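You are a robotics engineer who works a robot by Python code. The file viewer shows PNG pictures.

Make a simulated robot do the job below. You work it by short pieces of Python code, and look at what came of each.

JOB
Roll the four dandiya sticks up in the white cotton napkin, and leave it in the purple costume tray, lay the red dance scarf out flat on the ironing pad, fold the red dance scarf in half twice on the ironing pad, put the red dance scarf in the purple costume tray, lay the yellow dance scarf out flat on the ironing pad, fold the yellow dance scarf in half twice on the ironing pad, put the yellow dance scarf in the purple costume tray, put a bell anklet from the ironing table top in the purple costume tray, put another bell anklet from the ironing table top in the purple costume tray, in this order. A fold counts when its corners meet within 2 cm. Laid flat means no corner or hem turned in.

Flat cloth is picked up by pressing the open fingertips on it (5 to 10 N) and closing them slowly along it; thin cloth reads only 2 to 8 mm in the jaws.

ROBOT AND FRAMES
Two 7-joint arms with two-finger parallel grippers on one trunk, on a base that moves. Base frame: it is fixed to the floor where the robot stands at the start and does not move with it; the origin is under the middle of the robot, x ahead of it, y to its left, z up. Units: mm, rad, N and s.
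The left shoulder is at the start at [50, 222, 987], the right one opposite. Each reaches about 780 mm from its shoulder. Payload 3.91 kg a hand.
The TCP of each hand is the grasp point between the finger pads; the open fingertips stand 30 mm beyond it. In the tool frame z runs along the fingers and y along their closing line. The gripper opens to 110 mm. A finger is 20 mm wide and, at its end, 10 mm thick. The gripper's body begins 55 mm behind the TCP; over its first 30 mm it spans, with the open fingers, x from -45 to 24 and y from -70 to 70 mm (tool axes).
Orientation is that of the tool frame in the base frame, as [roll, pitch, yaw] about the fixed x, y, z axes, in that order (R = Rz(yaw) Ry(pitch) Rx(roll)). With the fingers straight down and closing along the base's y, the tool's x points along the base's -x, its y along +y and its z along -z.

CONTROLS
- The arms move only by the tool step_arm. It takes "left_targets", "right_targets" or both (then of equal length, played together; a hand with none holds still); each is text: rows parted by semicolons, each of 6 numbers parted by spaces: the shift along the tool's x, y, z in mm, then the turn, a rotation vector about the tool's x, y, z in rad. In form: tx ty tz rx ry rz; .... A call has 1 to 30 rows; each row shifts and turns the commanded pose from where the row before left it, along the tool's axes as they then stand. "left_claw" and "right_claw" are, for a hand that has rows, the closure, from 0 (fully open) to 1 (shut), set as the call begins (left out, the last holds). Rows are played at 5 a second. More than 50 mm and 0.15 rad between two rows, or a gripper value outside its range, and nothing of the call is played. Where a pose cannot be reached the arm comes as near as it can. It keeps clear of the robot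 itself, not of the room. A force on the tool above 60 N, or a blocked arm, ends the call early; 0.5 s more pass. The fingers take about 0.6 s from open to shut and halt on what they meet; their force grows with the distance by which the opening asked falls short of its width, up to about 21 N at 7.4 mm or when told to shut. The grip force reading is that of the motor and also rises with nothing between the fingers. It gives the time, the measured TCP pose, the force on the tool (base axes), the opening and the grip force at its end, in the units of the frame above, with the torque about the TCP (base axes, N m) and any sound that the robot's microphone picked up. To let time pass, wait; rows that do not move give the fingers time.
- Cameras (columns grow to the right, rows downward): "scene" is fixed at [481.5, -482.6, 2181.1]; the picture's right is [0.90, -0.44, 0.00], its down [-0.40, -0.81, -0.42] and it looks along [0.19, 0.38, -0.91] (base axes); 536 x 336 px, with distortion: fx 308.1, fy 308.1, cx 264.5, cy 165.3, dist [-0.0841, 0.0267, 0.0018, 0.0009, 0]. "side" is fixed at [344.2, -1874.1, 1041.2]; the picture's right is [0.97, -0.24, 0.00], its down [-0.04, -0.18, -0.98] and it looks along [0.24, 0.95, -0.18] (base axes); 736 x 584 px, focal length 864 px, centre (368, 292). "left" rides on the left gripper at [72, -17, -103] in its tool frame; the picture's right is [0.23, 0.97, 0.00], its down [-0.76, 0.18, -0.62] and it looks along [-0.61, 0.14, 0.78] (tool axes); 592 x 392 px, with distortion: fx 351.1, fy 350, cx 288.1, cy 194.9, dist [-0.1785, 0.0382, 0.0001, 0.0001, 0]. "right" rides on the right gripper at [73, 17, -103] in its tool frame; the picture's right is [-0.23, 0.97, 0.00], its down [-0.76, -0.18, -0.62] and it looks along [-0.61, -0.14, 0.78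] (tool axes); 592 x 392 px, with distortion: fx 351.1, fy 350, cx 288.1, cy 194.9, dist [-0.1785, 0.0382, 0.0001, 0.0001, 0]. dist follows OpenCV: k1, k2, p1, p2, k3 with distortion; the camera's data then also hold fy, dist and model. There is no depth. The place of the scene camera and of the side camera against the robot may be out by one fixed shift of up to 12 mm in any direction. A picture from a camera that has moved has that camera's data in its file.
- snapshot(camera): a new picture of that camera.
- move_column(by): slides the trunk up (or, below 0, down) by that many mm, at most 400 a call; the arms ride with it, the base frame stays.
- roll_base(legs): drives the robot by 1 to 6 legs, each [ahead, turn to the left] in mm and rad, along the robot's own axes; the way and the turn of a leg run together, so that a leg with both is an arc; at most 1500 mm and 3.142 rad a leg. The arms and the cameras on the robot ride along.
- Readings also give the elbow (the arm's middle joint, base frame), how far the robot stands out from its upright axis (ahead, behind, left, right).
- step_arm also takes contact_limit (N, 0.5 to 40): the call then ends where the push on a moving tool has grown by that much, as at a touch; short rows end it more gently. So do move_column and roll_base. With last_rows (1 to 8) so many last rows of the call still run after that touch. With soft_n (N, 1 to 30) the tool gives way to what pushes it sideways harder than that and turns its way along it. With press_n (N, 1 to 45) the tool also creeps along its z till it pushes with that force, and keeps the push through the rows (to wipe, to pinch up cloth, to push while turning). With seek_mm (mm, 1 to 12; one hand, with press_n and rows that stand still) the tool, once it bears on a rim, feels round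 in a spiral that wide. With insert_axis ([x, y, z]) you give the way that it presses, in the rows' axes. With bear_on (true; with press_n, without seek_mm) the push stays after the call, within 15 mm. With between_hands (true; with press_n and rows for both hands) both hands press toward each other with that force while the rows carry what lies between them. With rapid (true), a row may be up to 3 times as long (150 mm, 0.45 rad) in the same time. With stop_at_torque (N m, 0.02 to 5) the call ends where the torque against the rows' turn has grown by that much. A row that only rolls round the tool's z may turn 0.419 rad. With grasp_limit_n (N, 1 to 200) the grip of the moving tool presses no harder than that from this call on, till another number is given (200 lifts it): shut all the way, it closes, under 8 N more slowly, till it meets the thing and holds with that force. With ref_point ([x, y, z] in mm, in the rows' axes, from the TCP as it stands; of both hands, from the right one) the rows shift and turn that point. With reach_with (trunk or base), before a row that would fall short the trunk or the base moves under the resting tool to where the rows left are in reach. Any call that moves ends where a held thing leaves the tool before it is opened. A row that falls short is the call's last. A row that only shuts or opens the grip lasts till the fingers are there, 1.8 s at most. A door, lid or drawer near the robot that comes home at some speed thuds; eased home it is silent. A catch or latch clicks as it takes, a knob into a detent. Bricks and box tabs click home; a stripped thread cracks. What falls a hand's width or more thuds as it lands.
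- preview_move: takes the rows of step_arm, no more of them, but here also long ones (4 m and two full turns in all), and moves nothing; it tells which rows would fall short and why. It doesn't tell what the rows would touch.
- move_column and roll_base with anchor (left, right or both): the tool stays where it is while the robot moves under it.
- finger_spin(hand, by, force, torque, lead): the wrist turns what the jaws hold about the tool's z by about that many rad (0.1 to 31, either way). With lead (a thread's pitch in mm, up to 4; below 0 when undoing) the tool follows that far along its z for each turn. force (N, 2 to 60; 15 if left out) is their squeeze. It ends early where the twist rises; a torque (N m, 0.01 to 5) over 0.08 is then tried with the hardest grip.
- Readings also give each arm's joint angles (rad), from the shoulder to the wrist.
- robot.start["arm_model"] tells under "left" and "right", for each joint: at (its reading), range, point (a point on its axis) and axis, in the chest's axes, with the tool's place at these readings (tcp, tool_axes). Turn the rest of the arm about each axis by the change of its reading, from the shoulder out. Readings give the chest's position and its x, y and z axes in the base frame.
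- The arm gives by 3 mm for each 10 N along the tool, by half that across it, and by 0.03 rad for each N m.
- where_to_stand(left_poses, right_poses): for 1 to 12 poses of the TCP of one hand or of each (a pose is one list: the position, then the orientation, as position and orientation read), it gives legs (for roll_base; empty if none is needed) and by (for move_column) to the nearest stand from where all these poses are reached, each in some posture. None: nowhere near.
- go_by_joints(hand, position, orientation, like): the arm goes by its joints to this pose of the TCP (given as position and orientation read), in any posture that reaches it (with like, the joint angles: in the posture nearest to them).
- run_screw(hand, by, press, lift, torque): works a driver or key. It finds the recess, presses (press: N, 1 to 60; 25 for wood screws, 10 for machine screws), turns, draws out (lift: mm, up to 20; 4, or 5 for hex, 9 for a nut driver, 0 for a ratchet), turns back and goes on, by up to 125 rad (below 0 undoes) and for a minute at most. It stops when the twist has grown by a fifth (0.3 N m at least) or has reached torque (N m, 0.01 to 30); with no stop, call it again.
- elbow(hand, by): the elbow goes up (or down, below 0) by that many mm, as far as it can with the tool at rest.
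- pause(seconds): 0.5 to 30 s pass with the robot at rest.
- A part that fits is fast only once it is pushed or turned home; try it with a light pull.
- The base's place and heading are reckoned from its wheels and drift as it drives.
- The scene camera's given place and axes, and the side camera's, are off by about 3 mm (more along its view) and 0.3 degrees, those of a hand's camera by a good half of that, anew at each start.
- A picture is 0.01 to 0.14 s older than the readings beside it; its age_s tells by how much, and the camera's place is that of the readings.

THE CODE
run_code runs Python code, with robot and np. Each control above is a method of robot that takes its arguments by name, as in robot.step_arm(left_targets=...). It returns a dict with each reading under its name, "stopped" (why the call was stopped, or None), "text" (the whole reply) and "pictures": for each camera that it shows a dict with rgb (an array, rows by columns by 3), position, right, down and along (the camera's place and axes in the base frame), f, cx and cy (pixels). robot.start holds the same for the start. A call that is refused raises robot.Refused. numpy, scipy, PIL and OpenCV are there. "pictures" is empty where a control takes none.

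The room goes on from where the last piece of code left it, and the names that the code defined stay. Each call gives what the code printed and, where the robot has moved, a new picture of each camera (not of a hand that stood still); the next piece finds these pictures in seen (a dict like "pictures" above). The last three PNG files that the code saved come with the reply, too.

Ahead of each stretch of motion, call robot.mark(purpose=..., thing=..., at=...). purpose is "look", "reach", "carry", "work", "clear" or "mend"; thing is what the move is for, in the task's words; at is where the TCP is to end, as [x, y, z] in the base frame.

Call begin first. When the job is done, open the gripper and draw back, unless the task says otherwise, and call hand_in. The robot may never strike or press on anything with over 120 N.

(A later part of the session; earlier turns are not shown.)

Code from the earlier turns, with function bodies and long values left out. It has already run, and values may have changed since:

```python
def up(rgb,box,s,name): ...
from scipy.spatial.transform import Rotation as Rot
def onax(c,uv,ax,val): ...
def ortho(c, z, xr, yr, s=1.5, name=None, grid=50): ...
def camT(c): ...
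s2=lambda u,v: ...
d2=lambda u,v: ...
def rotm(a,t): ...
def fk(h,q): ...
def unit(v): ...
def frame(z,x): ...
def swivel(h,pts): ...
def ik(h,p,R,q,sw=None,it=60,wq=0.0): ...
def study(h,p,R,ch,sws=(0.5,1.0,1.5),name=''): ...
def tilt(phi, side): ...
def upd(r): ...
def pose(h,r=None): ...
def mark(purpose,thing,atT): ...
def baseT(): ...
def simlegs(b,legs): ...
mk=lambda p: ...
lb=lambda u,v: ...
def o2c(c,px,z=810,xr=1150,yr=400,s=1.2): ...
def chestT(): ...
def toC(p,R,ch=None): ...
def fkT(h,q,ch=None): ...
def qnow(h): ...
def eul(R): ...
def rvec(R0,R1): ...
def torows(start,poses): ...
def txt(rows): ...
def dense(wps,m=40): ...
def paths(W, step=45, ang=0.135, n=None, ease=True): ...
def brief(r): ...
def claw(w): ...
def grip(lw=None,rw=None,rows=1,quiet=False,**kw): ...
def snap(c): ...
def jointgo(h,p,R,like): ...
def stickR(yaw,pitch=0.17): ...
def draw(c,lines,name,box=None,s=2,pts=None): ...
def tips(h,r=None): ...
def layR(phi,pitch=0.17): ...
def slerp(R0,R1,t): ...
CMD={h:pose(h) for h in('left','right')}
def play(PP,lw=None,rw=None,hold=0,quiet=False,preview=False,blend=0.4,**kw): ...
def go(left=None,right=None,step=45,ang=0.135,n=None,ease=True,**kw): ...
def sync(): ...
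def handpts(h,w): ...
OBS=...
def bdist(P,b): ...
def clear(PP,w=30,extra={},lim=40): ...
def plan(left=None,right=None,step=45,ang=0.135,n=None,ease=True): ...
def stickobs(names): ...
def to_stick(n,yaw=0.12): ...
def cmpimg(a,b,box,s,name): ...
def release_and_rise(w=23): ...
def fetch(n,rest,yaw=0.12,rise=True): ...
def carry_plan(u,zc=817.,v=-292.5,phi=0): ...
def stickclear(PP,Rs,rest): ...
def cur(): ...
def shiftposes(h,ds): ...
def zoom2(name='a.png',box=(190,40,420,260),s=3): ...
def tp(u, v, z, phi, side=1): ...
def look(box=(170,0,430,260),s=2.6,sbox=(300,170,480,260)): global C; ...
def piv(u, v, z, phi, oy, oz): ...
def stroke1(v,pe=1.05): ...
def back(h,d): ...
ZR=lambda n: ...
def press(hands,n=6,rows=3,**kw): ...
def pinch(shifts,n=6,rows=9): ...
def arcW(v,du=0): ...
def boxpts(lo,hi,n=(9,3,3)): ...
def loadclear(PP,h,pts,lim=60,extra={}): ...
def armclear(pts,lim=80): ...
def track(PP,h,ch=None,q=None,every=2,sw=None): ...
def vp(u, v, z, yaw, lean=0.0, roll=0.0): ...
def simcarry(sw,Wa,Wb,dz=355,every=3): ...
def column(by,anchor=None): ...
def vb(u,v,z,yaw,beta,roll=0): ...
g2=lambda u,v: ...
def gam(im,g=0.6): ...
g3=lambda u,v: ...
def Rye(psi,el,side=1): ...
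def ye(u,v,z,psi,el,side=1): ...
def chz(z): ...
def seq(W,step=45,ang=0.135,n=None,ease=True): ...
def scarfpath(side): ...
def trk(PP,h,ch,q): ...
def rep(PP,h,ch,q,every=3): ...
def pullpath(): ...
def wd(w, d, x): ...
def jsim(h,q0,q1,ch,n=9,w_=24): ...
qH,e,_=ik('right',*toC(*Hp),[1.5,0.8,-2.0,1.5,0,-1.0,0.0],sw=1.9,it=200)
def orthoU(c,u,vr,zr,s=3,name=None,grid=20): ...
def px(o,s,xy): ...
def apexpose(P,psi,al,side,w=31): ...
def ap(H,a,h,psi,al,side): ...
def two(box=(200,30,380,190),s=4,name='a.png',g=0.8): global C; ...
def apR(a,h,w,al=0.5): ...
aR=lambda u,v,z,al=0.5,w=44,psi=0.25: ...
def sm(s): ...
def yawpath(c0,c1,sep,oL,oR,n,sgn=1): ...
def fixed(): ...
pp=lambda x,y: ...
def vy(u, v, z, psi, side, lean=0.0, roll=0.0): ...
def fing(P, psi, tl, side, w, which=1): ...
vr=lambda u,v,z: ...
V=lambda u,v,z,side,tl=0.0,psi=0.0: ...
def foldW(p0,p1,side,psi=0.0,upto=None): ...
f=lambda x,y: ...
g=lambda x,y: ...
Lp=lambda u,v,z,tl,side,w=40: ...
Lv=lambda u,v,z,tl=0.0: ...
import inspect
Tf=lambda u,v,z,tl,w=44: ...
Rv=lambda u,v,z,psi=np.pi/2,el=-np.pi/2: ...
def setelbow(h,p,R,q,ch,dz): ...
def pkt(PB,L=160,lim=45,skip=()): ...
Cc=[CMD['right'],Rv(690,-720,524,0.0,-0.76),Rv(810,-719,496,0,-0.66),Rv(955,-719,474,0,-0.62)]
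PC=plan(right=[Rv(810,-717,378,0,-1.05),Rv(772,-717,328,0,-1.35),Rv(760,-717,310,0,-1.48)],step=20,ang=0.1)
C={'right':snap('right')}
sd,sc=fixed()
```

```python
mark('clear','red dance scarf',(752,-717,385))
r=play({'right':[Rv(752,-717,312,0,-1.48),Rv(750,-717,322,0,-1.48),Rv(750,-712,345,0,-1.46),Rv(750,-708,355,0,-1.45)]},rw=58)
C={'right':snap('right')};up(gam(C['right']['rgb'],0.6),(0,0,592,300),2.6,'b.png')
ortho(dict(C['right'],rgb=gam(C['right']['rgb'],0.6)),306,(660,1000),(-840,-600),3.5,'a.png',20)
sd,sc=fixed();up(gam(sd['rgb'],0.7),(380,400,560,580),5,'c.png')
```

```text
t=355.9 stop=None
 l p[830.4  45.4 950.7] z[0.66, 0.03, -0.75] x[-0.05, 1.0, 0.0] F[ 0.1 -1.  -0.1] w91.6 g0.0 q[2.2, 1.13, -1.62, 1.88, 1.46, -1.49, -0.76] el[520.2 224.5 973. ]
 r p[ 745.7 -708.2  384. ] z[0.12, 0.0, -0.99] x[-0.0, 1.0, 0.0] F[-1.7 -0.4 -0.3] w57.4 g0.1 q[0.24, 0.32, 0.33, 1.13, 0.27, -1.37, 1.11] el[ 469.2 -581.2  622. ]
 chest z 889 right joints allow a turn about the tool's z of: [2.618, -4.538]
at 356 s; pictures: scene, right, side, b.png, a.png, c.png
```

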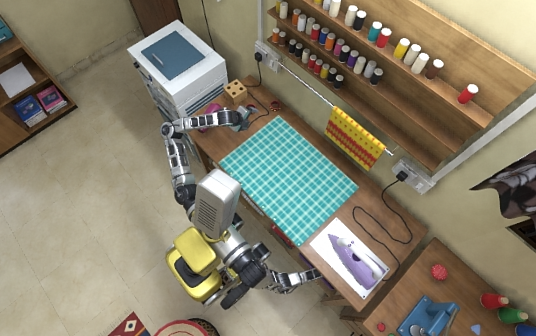

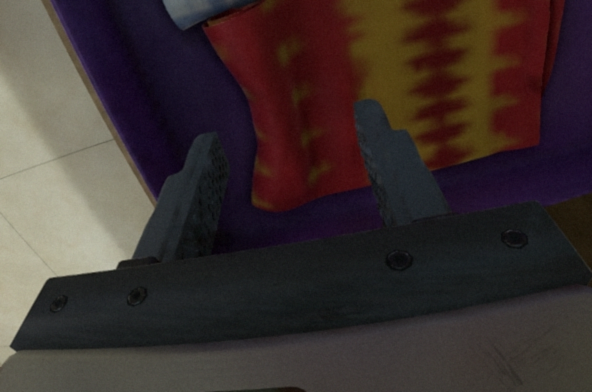

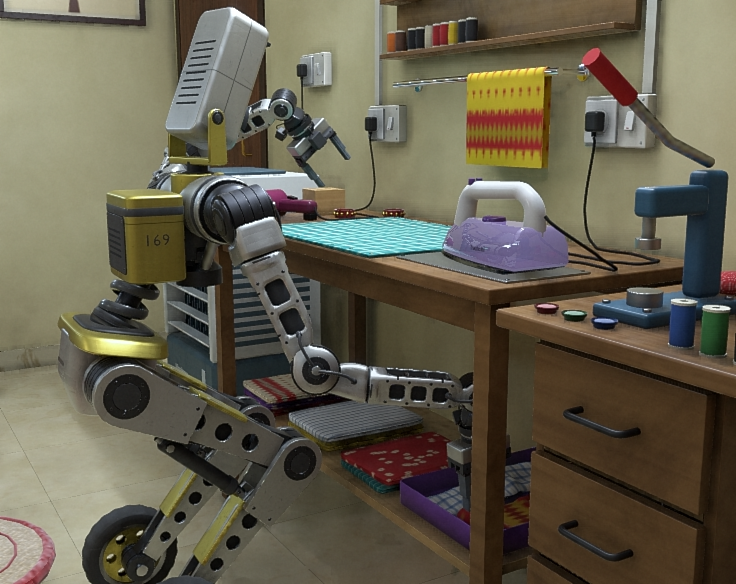

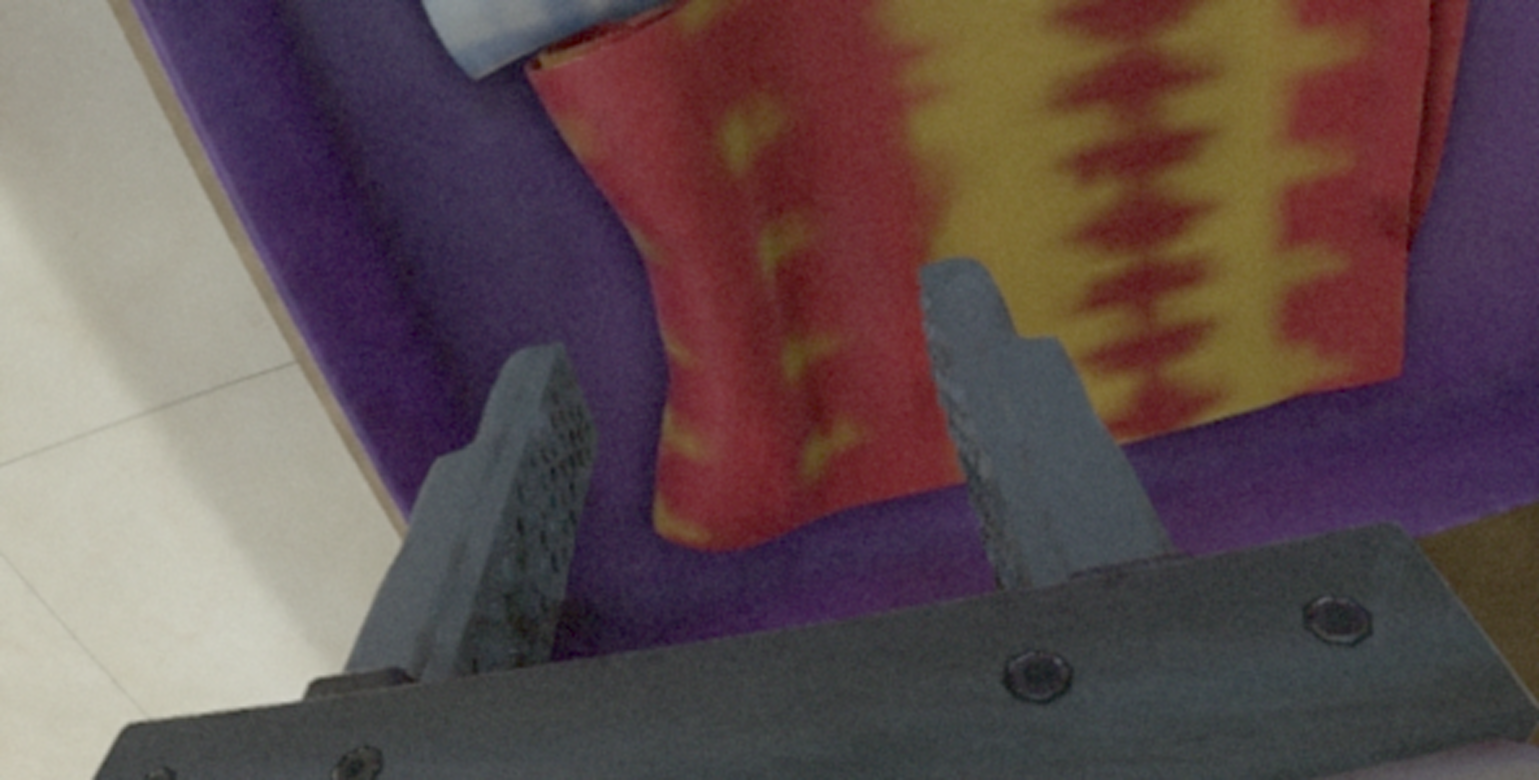

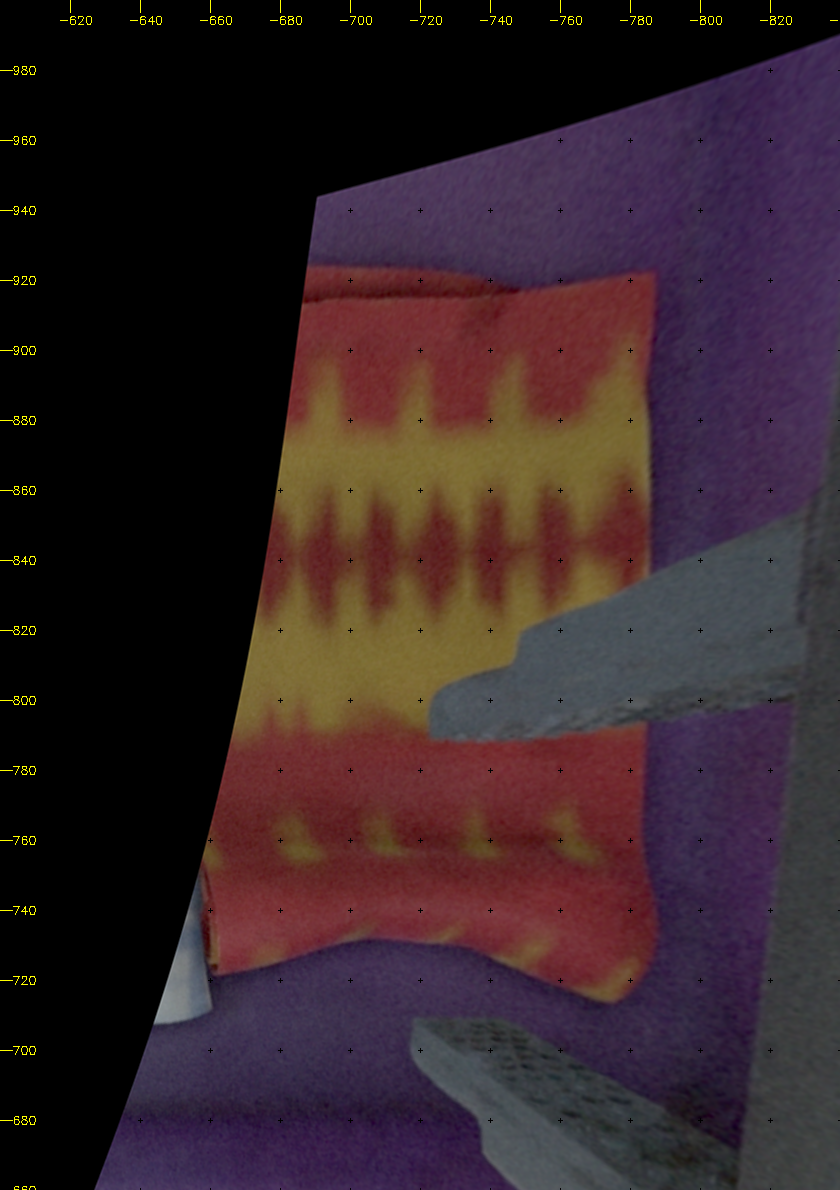

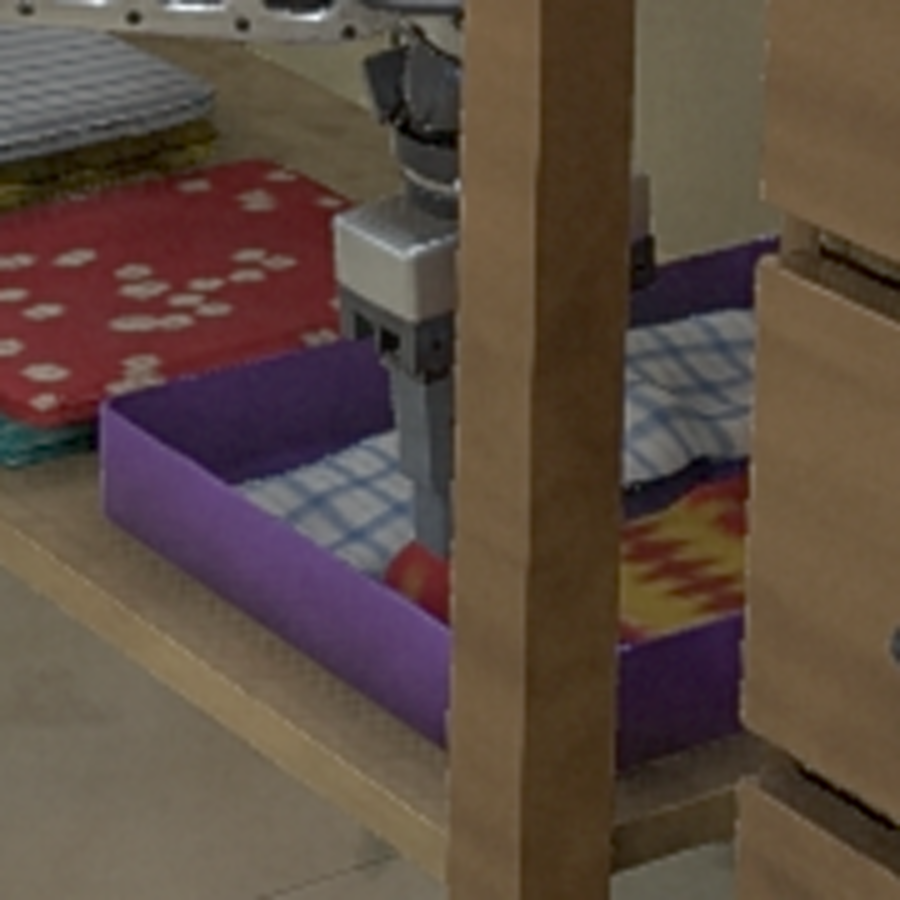

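```python
mark('work','red dance scarf',(775,-716,338))
PC=plan(right=[Rv(770,-714,338,0,-1.5),Rv(777,-716,324,0,-1.54),Rv(776,-716,310,0,-1.55)],step=14,ang=0.1)
rep(PC,'right',chz(889),qnow('right'),3)
r=play(PC,quiet=True)
r=press(['right'],5,rows=2);brief(r);print([t.round(1).tolist() for t in tips('right')])
mark('clear','red dance scarf',(700,-680,430))
PC=plan(right=[Rv(774,-712,335,0,-1.5),Rv(755,-690,385,0.05,-1.2),Rv(725,-672,412,0.1,-0.95)],step=32)
rep(PC,'right',chz(889),qnow('right'),3);clear(PC,58)
r=play(PC)
C={'right':snap('right')};up(gam(C['right']['rgb'],0.6),(0,0,592,300),2.6,'b.png')
ortho(dict(C['right'],rgb=gam(C['right']['rgb'],0.6)),306,(660,1060),(-840,-540),3,'a.png',20)
sd,sc=fixed();up(gam(sd['rgb'],0.7),(380,400,560,580),5,'c.png')
```

```text
r 0 [ 755. -710.  350.] [0.28, 0.33, 0.31, 1.07, 0.26, -1.35, 1.11] e0 el [ 479. -582.  625.] wr [ 732. -710.  569.] {}
r 3 [ 776. -716.  326.] [0.49, 0.36, 0.25, 0.68, 0.21, -1.22, 1.09] e0 el [ 532. -590.  654.] wr [ 768. -716.  546.] {'apron': 47}
r 5 [ 776. -716.  310.] [0.57, 0.36, 0.23, 0.5, 0.2, -1.13, 1.07] e0 el [ 549. -592.  666.] wr [ 771. -716.  530.] {'apron': 34}
t=358.0 stop=None
 l p[830.3  45.7 950.7] z[0.66, 0.03, -0.75] x[-0.05, 1.0, 0.0] F[ 0.5 -1.1 -0.2] w91.6 g0.1 q[2.2, 1.13, -1.62, 1.88, 1.46, -1.49, -0.76] el[520.2 224.5 973. ]
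 r p[ 775.7 -716.4  339.5] z[0.02, -0.0, -1.0] x[0.0, 1.0, -0.0] F[-2.9  1.   3.4] w57.6 g0.2 q[0.57, 0.36, 0.23, 0.49, 0.19, -1.12, 1.07] el[ 549.6 -591.5  667.1]
 chest z 889 right joints allow a turn about the tool's z of: [2.094, -4.189]
[[747.6, -726.4, 308.8], [805.2, -726.5, 310.2], [747.6, -706.4, 308.8], [805.2, -706.5, 310.2]]
r 0 [ 775. -713.  329.] [0.44, 0.35, 0.26, 0.77, 0.22, -1.24, 1.09] e0 el [ 520. -587.  646.] wr [ 761. -713.  549.] {}
r 3 [ 747. -685.  392.] [-0.02, 0.24, 0.44, 1.51, 0.46, -1.23, 1.0] e0 el [ 398. -558.  602.] wr [ 654. -691.  591.] {}
r 5 [ 725. -672.  412.] [-0.19, 0.18, 0.52, 1.68, 0.63, -1.11, 0.88] e0 el [ 348. -540.  600.] wr [ 598. -685.  591.] {}
right 6 rows, near: {'shelf': (28, 0), 'tray': (-19, 0)}
t=359.7 stop=None
 l p[830.4  45.4 950.7] z[0.66, 0.03, -0.75] x[-0.05, 1.0, 0.0] F[ 0.1 -1.2 -0.2] w91.6 g0.0 q[2.2, 1.13, -1.62, 1.88, 1.46, -1.49, -0.76] el[520.2 224.5 973. ]
 r p[ 707.6 -673.6  435.9] z[0.58, 0.06, -0.81] x[-0.1, 0.99, 0.0] F[-0.6  1.3  1. ] w57.4 g0.1 q[-0.18, 0.18, 0.53, 1.68, 0.63, -1.11, 0.87] el[ 349.2 -539.4  599. ]
 chest z 889 right joints allow a turn about the tool's z of: [0.524, -6.283]
at 360 s; pictures: scene, right, side, b.png, a.png, c.png
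```

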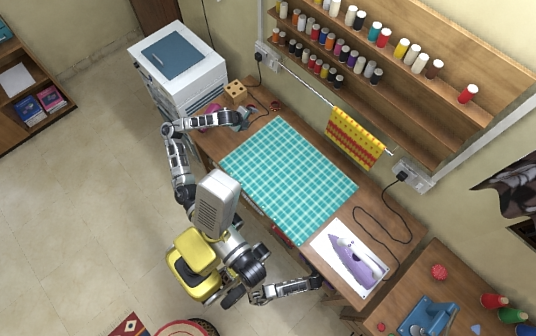

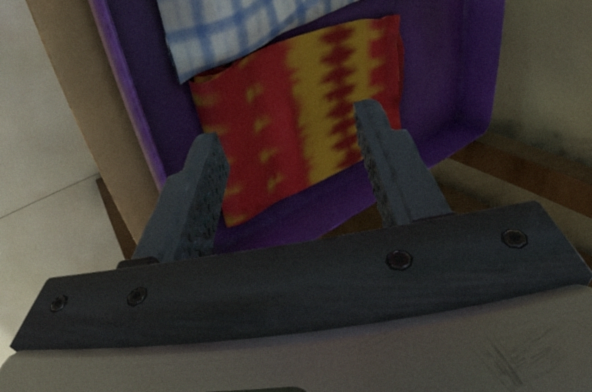

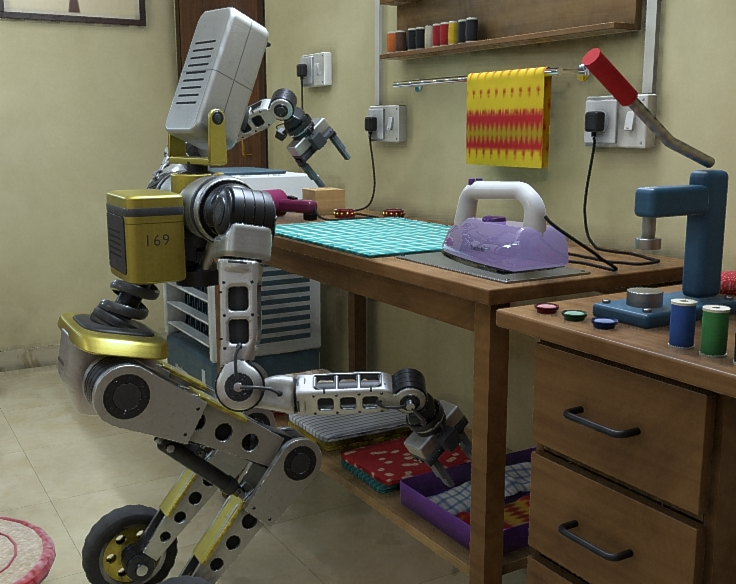

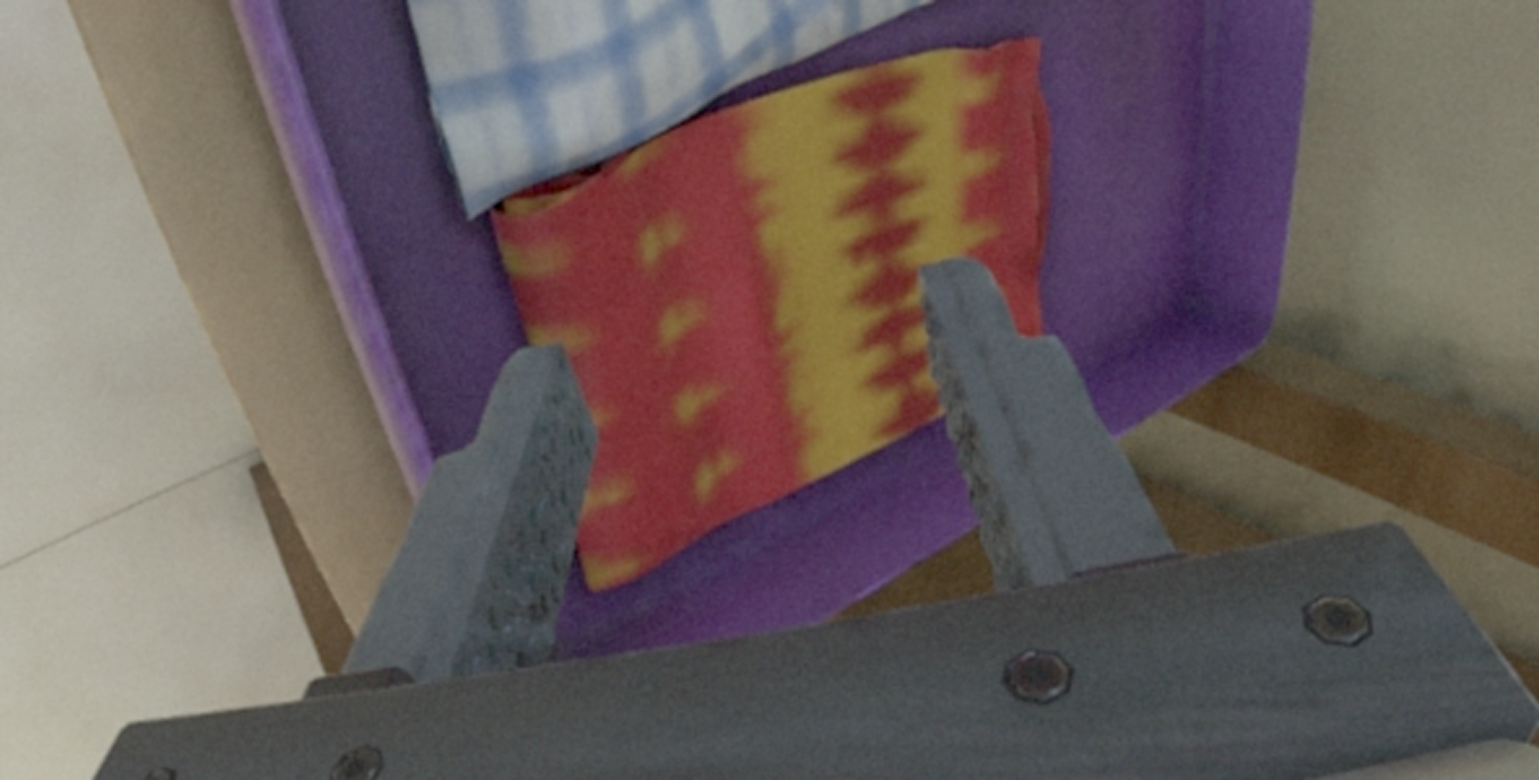

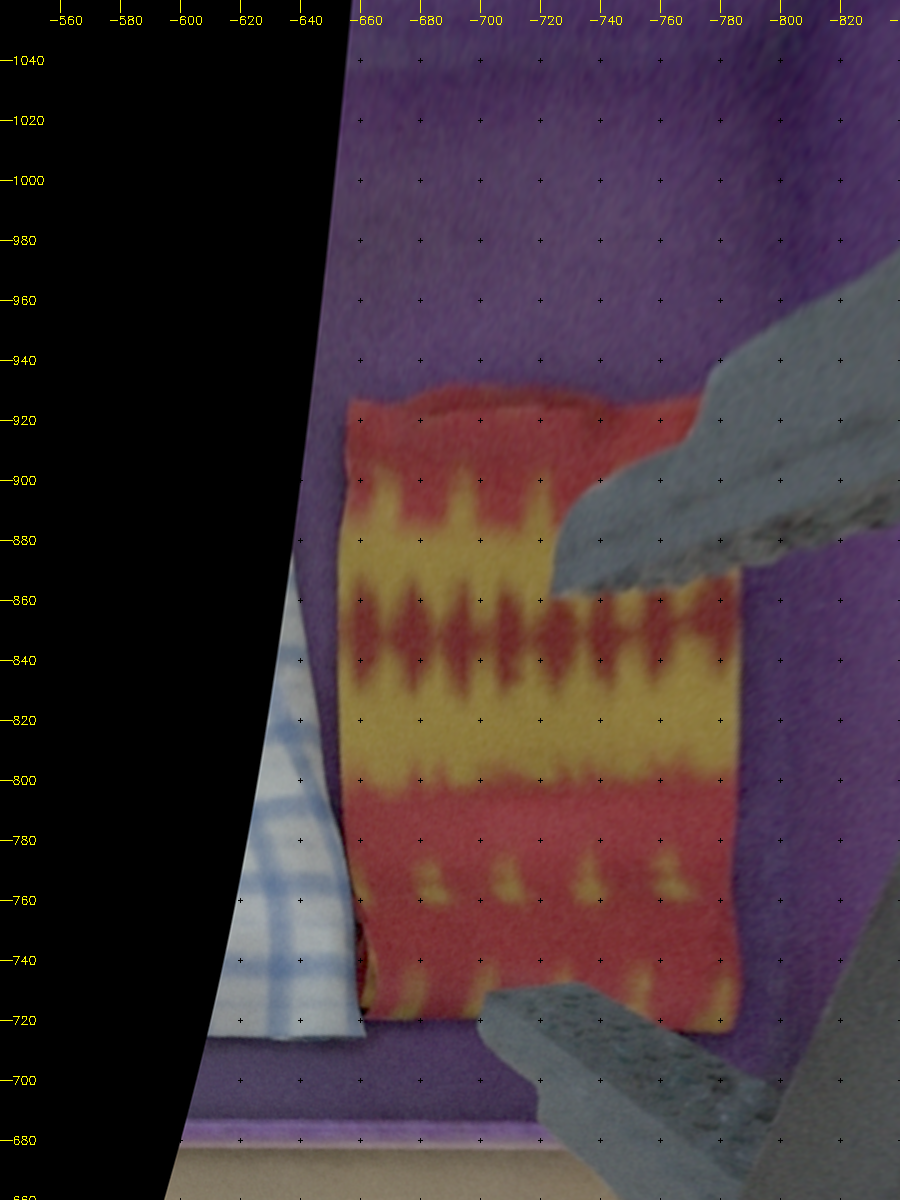

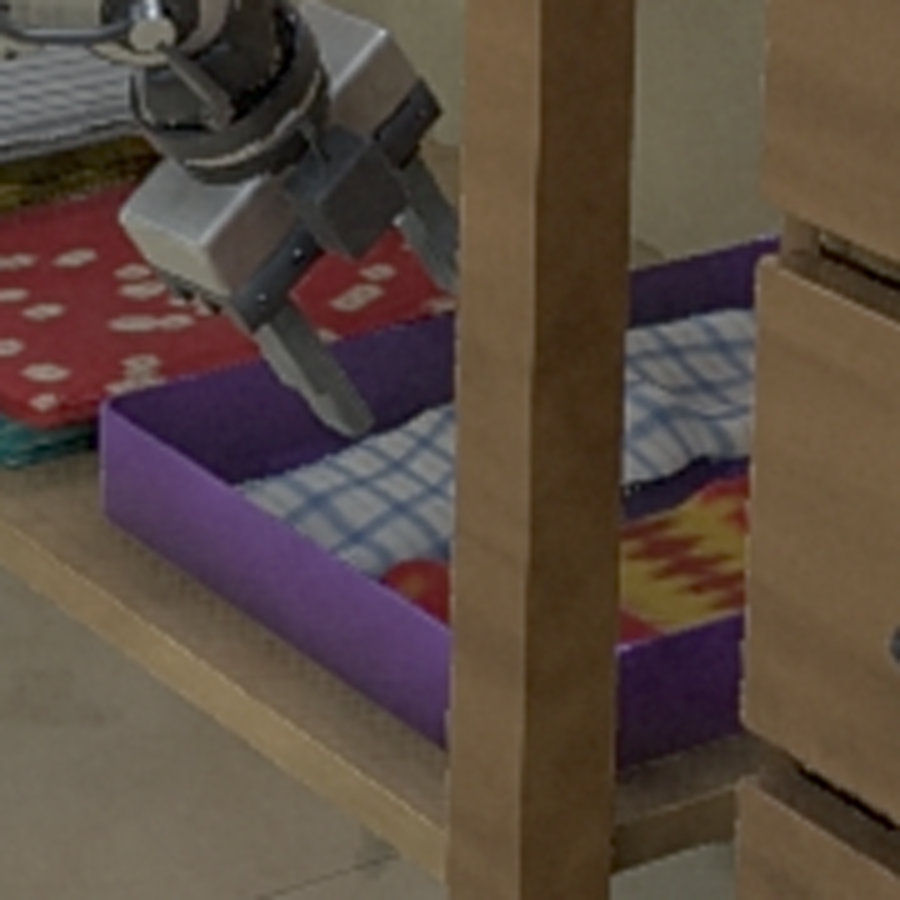

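```python
print(qH)
import linecache
ks=[k for k in linecache.cache if not k.startswith('/')];print(ks[:200])
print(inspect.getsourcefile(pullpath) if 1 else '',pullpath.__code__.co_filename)
```

```text
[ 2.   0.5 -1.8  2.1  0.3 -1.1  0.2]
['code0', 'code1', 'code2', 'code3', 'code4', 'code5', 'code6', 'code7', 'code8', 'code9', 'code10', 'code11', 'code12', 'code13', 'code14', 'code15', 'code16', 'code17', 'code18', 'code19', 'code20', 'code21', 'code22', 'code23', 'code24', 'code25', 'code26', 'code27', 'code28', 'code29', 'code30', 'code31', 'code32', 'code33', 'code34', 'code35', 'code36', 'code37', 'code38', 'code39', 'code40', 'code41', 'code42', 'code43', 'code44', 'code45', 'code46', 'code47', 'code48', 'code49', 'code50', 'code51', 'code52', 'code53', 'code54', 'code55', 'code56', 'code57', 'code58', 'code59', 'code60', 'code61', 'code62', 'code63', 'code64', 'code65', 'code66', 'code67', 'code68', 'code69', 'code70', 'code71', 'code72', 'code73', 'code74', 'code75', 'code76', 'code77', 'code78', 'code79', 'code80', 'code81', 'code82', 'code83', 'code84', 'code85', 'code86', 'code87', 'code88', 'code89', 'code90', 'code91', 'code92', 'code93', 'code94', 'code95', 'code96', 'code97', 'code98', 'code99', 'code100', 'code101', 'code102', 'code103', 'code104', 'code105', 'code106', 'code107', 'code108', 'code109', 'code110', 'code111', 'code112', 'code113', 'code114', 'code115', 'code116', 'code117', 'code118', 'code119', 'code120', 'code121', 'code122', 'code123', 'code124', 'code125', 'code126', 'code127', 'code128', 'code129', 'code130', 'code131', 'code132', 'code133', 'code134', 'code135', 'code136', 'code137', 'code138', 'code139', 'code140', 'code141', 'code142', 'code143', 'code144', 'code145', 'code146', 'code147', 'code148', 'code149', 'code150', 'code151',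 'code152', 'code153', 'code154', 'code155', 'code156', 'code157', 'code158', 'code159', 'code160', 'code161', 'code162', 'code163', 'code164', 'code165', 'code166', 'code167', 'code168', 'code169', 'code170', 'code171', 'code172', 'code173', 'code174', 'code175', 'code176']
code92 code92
at 360 s; pictures: none, as the robot has not moved
```

```python
def rolled(P,a):
    p,R=P;return (p,R@Rot.from_euler('z',a).as_matrix())
W1=[CMD['right'],Rv(625,-700,470,0.08,-0.8),Rv(545,-718,570,0.1,-0.72),Rv(530,-715,690,0.25,-0.65)]
P1=seq({'right':W1});q1=rep(P1,'right',chz(889),qnow('right'),3);clear(P1,31)
preR=ye(955,-490,970,-0.1,0.2,-1);preL=ye(958,-238,968,-0.28,0.22,1)
print(rolled(Rv(0,0,0,0,-0.5),-np.pi/2)[1][:,0])
W2=[Rv(530,-715,910,0.25,-0.65),rolled(Rv(600,-640,985,0.55,-0.45),-0.7),rolled(Rv(740,-530,1000,0.45,-0.2),-1.7),rolled(Rv(870,-492,985,0.12,0.05),-2.6),preR]
WL2=[CMD['left'],ye(870,-10,940,0,-0.6),ye(900,-90,950,-0.1,-0.3),ye(930,-170,960,-0.2,0),preL]
P2=seq({'right':W2,'left':WL2},ang=0.145)
qL=trk({'left':[CMD['left']]},'left',chz(1109),np.array([1.78,1.28,-1.87,2.14,0.93,-1.08,-0.45]))[-1][0]
q2=rep(P2,'right',chz(1109),q1,3);q2L=rep(P2,'left',chz(1109),qL,6);clear(P2,31)
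HL=np.array([1036,-261.5,956.5]);HR=np.array([1036,-497,956.5])
G=seq({'left':[preL,ap(HL,-13,-11,-0.28,0.39,1),ap(HL,15,12,-0.28,0.5,1)],'right':[preR,ap(HR,-13,-11,-0.1,0.39,-1),ap(HR,15,12,-0.1,0.5,-1)]})
q3=rep(G,'right',chz(1109),q2,9);q3L=rep(G,'left',chz(1109),q2L,9);clear(G,31)
```

```text
r 0 [ 703. -678.  425.] [-0.26, 0.17, 0.58, 1.76, 0.7, -1.11, 0.84] e0 el [ 326. -537.  603.] wr [ 570. -691.  599.] {}
r 3 [ 608. -704.  492.] [-0.58, 0.12, 0.84, 2.02, 1.08, -1.12, 0.69] e0 el [ 236. -526.  636.] wr [ 452. -717.  647.] {}
r 6 [ 542. -717.  592.] [-0.79, 0.14, 1.16, 2.19, 1.46, -1.27, 0.65] e0 el [ 184. -531.  677.] wr [ 376. -739.  735.] {}
r 9 [ 530. -715.  690.] [-0.86, 0.28, 1.43, 2.25, 1.77, -1.43, 0.73] e0 el [ 173. -573.  704.] wr [ 360. -758.  823.] {}
right 10 rows, near: {}
[-0.5  0.  -0.9]
r 0 [ 537. -708.  918.] [-0.84, 0.29, 1.42, 2.26, 1.79, -1.44, 0.67] e0 el [ 177. -576.  921.] wr [ 365. -756. 1046.] {}
r 3 [ 570. -673.  952.] [-0.75, 0.36, 1.4, 2.3, 1.87, -1.46, 0.4] e0 el [ 202. -597.  907.] wr [ 394. -748. 1061.] {}
r 6 [ 602. -638.  985.] [-0.64, 0.48, 1.33, 2.33, 1.92, -1.47, 0.16] e0 el [ 235. -630.  901.] wr [ 433. -741. 1080.] {}
r 9 [ 661. -593.  991.] [-0.5, 0.47, 1.07, 2.47, 1.66, -1.27, -0.08] e0 el [ 268. -625.  879.] wr [ 478. -687. 1067.] {}
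r 12 [ 720. -546.  998.] [-0.36, 0.49, 0.72, 2.5, 1.36, -1.06, -0.34] e0 el [ 306. -629.  865.] wr [ 527. -639. 1050.] {}
r 15 [ 778. -520.  995.] [-0.21, 0.49, 0.37, 2.47, 0.9, -0.89, -0.52] e0 el [ 347. -624.  852.] wr [ 572. -591. 1030.] {}
r 18 [ 834. -503.  988.] [-0.06, 0.39, 0.08, 2.34, 0.42, -0.72, -0.72] e0 el [ 387. -592.  834.] wr [ 618. -544.  999.] {}
r 21 [ 891. -492.  981.] [0.07, 0.24, -0.07, 2.12, 0.02, -0.52, -0.93] e0 el [ 425. -549.  822.] wr [ 672. -505.  965.] {'table': 47, 'iron': 34}
r 24 [ 948. -490.  971.] [0.2, 0.03, -0.07, 1.83, -0.42, -0.31, -1.1] e0 el [ 465. -486.  821.] wr [ 732. -472.  931.] {'table': 11, 'iron': 46}
r 25 [ 955. -490.  970.] [0.22, -0.01, -0.05, 1.79, -0.49, -0.26, -1.12] e0 el [ 471. -475.  823.] wr [ 740. -469.  926.] {'table': 8}
l 0 [852.  41. 930.] [1.78, 1.28, -1.87, 2.15, 0.9, -1.06, -0.43] e0 el [ 507.  243. 1125.] wr [ 703.   35. 1092.] {}
l 6 [870. -11. 940.] [1.68, 1.17, -1.87, 2.22, 0.49, -1.06, -0.12] e0 el [ 538.  229. 1118.] wr [ 688.  -11. 1064.] {}
l 12 [896. -78. 948.] [1.54, 0.98, -1.86, 2.18, 0.06, -1.12, 0.12] e0 el [ 585.  198. 1097.] wr [ 689.  -60. 1023.] {}
l 18 [ 922. -148.  957.] [1.4, 0.76, -1.85, 2.02, -0.33, -1.17, 0.29] e0 el [ 626.  153. 1065.] wr [ 706. -110.  976.] {}
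l 24 [ 956. -232.  967.] [1.29, 0.48, -1.84, 1.68, -0.71, -1.16, 0.49] e0 el [ 661.   80. 1029.] wr [ 748. -174.  924.] {}
l 25 [ 958. -238.  968.] [1.29, 0.46, -1.84, 1.65, -0.73, -1.16, 0.51] e0 el [ 663.   74. 1027.] wr [ 752. -179.  920.] {}
right 26 rows, near: {'ironh': (3, 18), 'iron': (-2, 22)}
left 26 rows, near: {}
hands apart 177.0
r 0 [ 976. -492.  967.] [0.28, -0.08, 0.02, 1.65, -0.55, -0.1, -1.12] e0 el [ 487. -457.  829.] wr [ 764. -471.  909.] {'table': -2, 'iron': 50, 'apron': 43}
r 3 [1044. -498.  982.] [0.6, -0.23, 0.36, 1.1, -0.63, 0.46, -1.29] e0 el [ 569. -421.  879.] wr [ 851. -479.  877.] {'table': 14, 'iron': 49}
l 0 [ 978. -244.  965.] [1.27, 0.4, -1.83, 1.51, -0.81, -1.14, 0.6] e0 el [ 667.   57. 1019.] wr [ 774. -185.  905.] {'table': 42}
l 3 [1044. -264.  982.] [1.23, 0.11, -1.84, 0.89, -1.08, -1.1, 0.98] e0 el [ 676.  -26. 1003.] wr [ 858. -210.  877.] {'table': 14}
left 4 rows, near: {'table': (10, 3)}
right 4 rows, near: {'iron': (36, 0), 'table': (10, 3)}
hands apart 157.0
at 360 s; pictures: none, as the robot has not moved
```

```python
CH=chz(1109)
preR=ye(950,-490,975,-0.1,0.17,-1)
for sw in(1.7,2.0):
    qR,e,_=ik('right',*toC(*preR,CH),[1.5,0.8,-1.9,1.7,-0.7,-1.2,0.5],sw=sw,it=200);print(np.round(qR,2).tolist(),e)
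    jsim('right',q1,qR,CH,n=11,w_=31)
```

```text
[1.29, 0.84, -1.8, 1.84, -0.63, -1.25, 0.45] 0.0006674824848654517
0.0 [ 530. -715.  910.] [ 0.8  0.2 -0.6] el [ 173. -573.  924.] wr [ 360. -758. 1043.] {} (121, 'table')
0.1 [ 603. -683.  858.] [ 0.7  0.3 -0.6] el [ 225. -588.  884.] wr [ 440. -748.  991.] {} (35, 'table')
0.2 [ 676. -635.  826.] [ 0.7  0.4 -0.6] el [ 284. -602.  858.] wr [ 526. -715.  966.] {} (-15, 'iron')
0.3 [ 742. -582.  814.] [ 0.6  0.4 -0.7] el [ 344. -613.  847.] wr [ 603. -663.  964.] {'iron': 43} (-31, 'iron')
0.4 [ 797. -535.  814.] [ 0.6  0.3 -0.7] el [ 403. -624.  849.] wr [ 662. -601.  975.] {'iron': 20, 'ironh': -5} (-48, 'iron')
0.5 [ 841. -499.  825.] [ 0.7  0.2 -0.7] el [ 456. -634.  865.] wr [ 699. -538.  988.] {'iron': 17, 'ironh': 13} (-9, 'iron')
0.6 [ 878. -478.  845.] [ 0.7  0.  -0.7] el [ 502. -644.  890.] wr [ 717. -483.  995.] {'iron': 21, 'ironh': 39} (23, 'iron')
0.7 [ 908. -470.  873.] [ 0.8 -0.1 -0.5] el [ 539. -655.  923.] wr [ 725. -444.  991.] {'iron': 23, 'ironh': 42} (48, 'table')
0.8 [ 932. -471.  907.] [ 0.9 -0.2 -0.3] el [ 565. -666.  962.] wr [ 727. -428.  976.] {'iron': 26, 'ironh': 32} (52, 'table')
0.9 [ 946. -478.  943.] [ 1.  -0.2 -0.1] el [ 581. -678. 1004.] wr [ 730. -436.  956.] {'iron': 29, 'ironh': 18} (37, 'iron')
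1.0 [ 950. -490.  975.] [ 1.  -0.1  0.2] el [ 585. -691. 1046.] wr [ 734. -468.  938.] {'iron': 26, 'ironh': 3} (18, 'iron')
[1.59, 0.74, -2.2, 1.84, -0.51, -1.38, 0.66] 0.002969021708579386
0.0 [ 530. -715.  910.] [ 0.8  0.2 -0.6] el [ 173. -573.  924.] wr [ 360. -758. 1043.] {} (121, 'table')
0.1 [ 611. -666.  856.] [ 0.7  0.3 -0.6] el [ 232. -586.  878.] wr [ 449. -743.  984.] {} (29, 'table')
0.2 [ 690. -597.  829.] [ 0.7  0.5 -0.6] el [ 299. -596.  849.] wr [ 545. -699.  960.] {} (-25, 'iron')
0.3 [ 754. -522.  823.] [ 0.6  0.5 -0.6] el [ 369. -604.  839.] wr [ 627. -633.  965.] {'iron': 28, 'ironh': 30} (-32, 'iron')
0.4 [ 800. -457.  828.] [ 0.5  0.5 -0.7] el [ 435. -612.  847.] wr [ 683. -556.  985.] {'iron': 18, 'ironh': 2} (-8, 'iron')
0.5 [ 835. -412.  836.] [ 0.6  0.3 -0.8] el [ 495. -619.  870.] wr [ 710. -481. 1004.] {'iron': 29} (16, 'table')
0.6 [ 864. -391.  848.] [ 0.7  0.1 -0.7] el [ 544. -627.  904.] wr [ 717. -421. 1009.] {'iron': 31} (33, 'table')
0.7 [ 893. -393.  867.] [ 0.8 -0.  -0.6] el [ 582. -636.  948.] wr [ 716. -385.  997.] {'iron': 31, 'ironh': 46} (44, 'table')
0.8 [ 919. -414.  896.] [ 0.9 -0.1 -0.4] el [ 606. -647.  998.] wr [ 717. -381.  975.] {'iron': 43, 'ironh': 27} (49, 'table')
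0.9 [ 940. -447.  934.] [ 1.  -0.2 -0.1] el [ 616. -659. 1051.] wr [ 724. -410.  951.] {'ironh': 18} (59, 'iron')
1.0 [ 950. -490.  975.] [ 1.  -0.1  0.2] el [ 613. -672. 1102.] wr [ 734. -468.  938.] {'iron': 42, 'ironh': 6} (18, 'iron')
at 360 s; pictures: none, as the robot has not moved
```

```python
OBS['ironh']=((715,-860,800),(760,-615,950));OBS['ironh2']=((715,-845,940),(760,-645,990))
OBS['iron']=((680,-865,800),(802,-660,895));OBS['ironn']=((700,-660,800),(780,-577,875))
def mclear(h,q,ch,w_=31,rad=48,skip=()):
    p,R,w=fkT(h,q,ch);P=handpts(h,w_)@R.T+p;A=np.vstack([np.linspace(w[1],w[3],8),np.linspace(w[3],w[5],10)])
    return min(min(bdist(P,b).min(),bdist(A,b).min()-rad) for n,b in OBS.items() if n not in skip),p+30*R[:,2]
preR=ye(950,-482,975,-0.17,0.17,-1)
qR,e,_=ik('right',*toC(*preR,CH),[1.5,0.8,-1.9,1.7,-0.7,-1.2,0.5],sw=1.8,it=200);print(np.round(qR,2).tolist(),mclear('right',qR,CH))
rng_=np.random.default_rng(0);res=[]
q0=qnow('right')
for k in range(260):
    a=[rng_.uniform(490,560),rng_.uniform(-730,-560),rng_.uniform(700,900),rng_.uniform(0,1.3),rng_.uniform(-0.6,0.5),rng_.uniform(-1.0,0.5)]
    E=rolled(Rv(*a[:5]),a[5])
    W=[CMD['right'],Rv(625,-695,470,0.1,-0.8),(np.array([500,-715,600.]),slerp(Rv(0,0,0,0.1,-0.8)[1],E[1],0.45)),E]
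    P=seq({'right':W},ang=0.145);o=trk(P,'right',chz(889),q0)
    if max(x[1] for x in o)>2:continue
    c1=min(mclear('right',x[0],chz(889),skip=('tray','base'))[0] for x in o[2:])
    qs=o[-1][0];J=[mclear('right',qs+(qR-qs)*s,CH) for s in np.linspace(0,0.85,12)]
    L=np.linalg.norm(np.diff([j[1] for j in J],axis=0),axis=1).sum()
    res.append((round(min(j[0] for j in J)),round(c1),round(L),len(o),np.round(a,2).tolist(),np.round(qs,2).tolist()))
res.sort(key=lambda x:-min(x[0],x[1]))
for x in res[:10]:print(x)
```

```text
[1.41, 0.75, -1.95, 1.82, -0.53, -1.41, 0.48] (np.float64(38.442993204564516), array([ 950., -482.,  975.]))
(47, 78, 643, 14, [502.81, -566.29, 860.18, 0.63, 0.29, -0.1], [-0.76, -0.06, 1.44, 2.45, 2.69, -1.4, 0.37])
(47, 70, 611, 13, [529.0, -598.8, 842.38, 0.44, 0.12, 0.4], [-0.8, -0.0, 1.49, 2.46, 2.5, -1.26, 0.92])
(46, 60, 577, 13, [539.81, -586.5, 835.56, 0.48, 0.03, -0.15], [-0.79, 0.05, 1.49, 2.5, 2.42, -1.27, 0.45])
(46, 46, 598, 13, [552.6, -583.83, 806.75, 0.49, 0.18, 0.06], [-0.7, -0.06, 1.28, 2.43, 2.38, -1.3, 0.48])
(42, 77, 716, 14, [506.04, -611.8, 839.14, 0.25, 0.47, 0.01], [-0.66, -0.3, 1.4, 2.41, 2.61, -1.27, 0.25])
(41, 77, 688, 15, [495.88, -588.45, 857.42, 0.31, 0.36, -0.91], [-0.7, -0.3, 1.53, 2.5, 2.64, -1.31, -0.52])
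(41, 74, 606, 13, [520.83, -567.72, 799.98, 0.55, 0.08, 0.49], [-0.82, -0.09, 1.36, 2.45, 2.45, -1.41, 0.88])
(41, 78, 686, 15, [513.58, -616.68, 880.11, 0.33, 0.49, -0.94], [-0.57, -0.16, 1.49, 2.45, 2.61, -1.22, -0.49])
(38, 60, 619, 14, [539.59, -595.84, 859.84, 0.42, 0.28, -0.66], [-0.66, -0.05, 1.44, 2.49, 2.49, -1.22, -0.13])
(36, 69, 650, 12, [530.35, -594.79, 766.36, 0.32, 0.2, -0.29], [-0.72, -0.29, 1.28, 2.38, 2.35, -1.35, -0.06])
at 360 s; pictures: none, as the robot has not moved
```

```python
for a in([545,-635,840,0.45,0.05,-0.3],[545,-615,835,0.5,0.05,-0.3],[545,-660,860,0.45,0.05,-0.3]):
    E=rolled(Rv(*a[:5]),a[5])
    W=[CMD['right'],Rv(625,-695,470,0.1,-0.8),(np.array([510,-712,610.]),slerp(Rv(0,0,0,0.1,-0.8)[1],E[1],0.45)),E]
    P=seq({'right':W},ang=0.145);o=trk(P,'right',chz(889),q0);qs=o[-1][0]
    print(a,np.round(qs,2).tolist(),[round(mclear('right',x[0],chz(889),skip=('tray','base'))[0]) for x in o],[round(mclear('right',qs+(qR-qs)*s,CH)[0]) for s in np.linspace(0,1,12)])
    play(P,preview=True)
jsim('right',qs,qR,CH,n=9,w_=31)
```

```text
[545, -635, 840, 0.45, 0.05, -0.3] [-0.73, 0.17, 1.51, 2.35, 2.4, -1.29, 0.33] [81, 80, 77, 89, 107, 118, 123, 98, 76, 60, 57, 54, 55] [171, 98, 44, 13, 28, 51, 61, 59, 54, 51, 45, 38]
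13 rows: every row is in reach
[545, -615, 835, 0.5, 0.05, -0.3] [-0.73, 0.14, 1.48, 2.39, 2.41, -1.31, 0.31] [81, 80, 77, 88, 107, 119, 123, 98, 77, 60, 56, 54, 54] [170, 104, 52, 26, 36, 59, 60, 59, 53, 51, 45, 38]
13 rows: every row is in reach
[545, -660, 860, 0.45, 0.05, -0.3] [-0.73, 0.28, 1.56, 2.27, 2.42, -1.29, 0.38] [81, 80, 78, 90, 110, 120, 117, 94, 69, 58, 57, 57, 62] [178, 96, 26, 7, -2, 35, 56, 53, 52, 49, 44, 38]
13 rows: every row is in reach
0.0 [ 545. -660. 1080.] [0.9 0.4 0.1] el [ 198. -575.  900.] wr [ 347. -755. 1069.] {} (178, 'ironh2')
0.12 [ 641. -628. 1006.] [ 0.8  0.6 -0. ] el [ 269. -591.  859.] wr [ 458. -749. 1010.] {} (67, 'ironh2')
0.25 [ 730. -551.  954.] [ 0.7  0.7 -0.2] el [ 347. -604.  842.] wr [ 573. -700.  994.] {} (13, 'ironh2')
0.38 [ 792. -466.  917.] [ 0.6  0.7 -0.4] el [ 422. -614.  846.] wr [ 662. -619. 1007.] {'ironh': 23, 'ironh2': 7} (4, 'ironh')
0.5 [ 833. -408.  887.] [ 0.6  0.5 -0.6] el [ 489. -623.  869.] wr [ 712. -527. 1026.] {'ironh': 40} (62, 'table')
0.62 [ 869. -393.  869.] [ 0.6  0.2 -0.7] el [ 543. -633.  908.] wr [ 729. -448. 1029.] {} (54, 'table')
0.75 [ 907. -414.  879.] [ 0.8 -0.1 -0.6] el [ 582. -644.  956.] wr [ 729. -401. 1008.] {'ironh': 47} (54, 'table')
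0.88 [ 938. -449.  921.] [ 0.9 -0.2 -0.2] el [ 604. -656. 1010.] wr [ 730. -400.  972.] {'ironh': 40, 'ironh2': 41} (61, 'table')
1.0 [ 950. -482.  975.] [ 1.  -0.2  0.2] el [ 609. -671. 1065.] wr [ 736. -445.  938.] {'ironh': 33, 'ironh2': 31} (51, 'ironn')
at 360 s; pictures: scene, side
```

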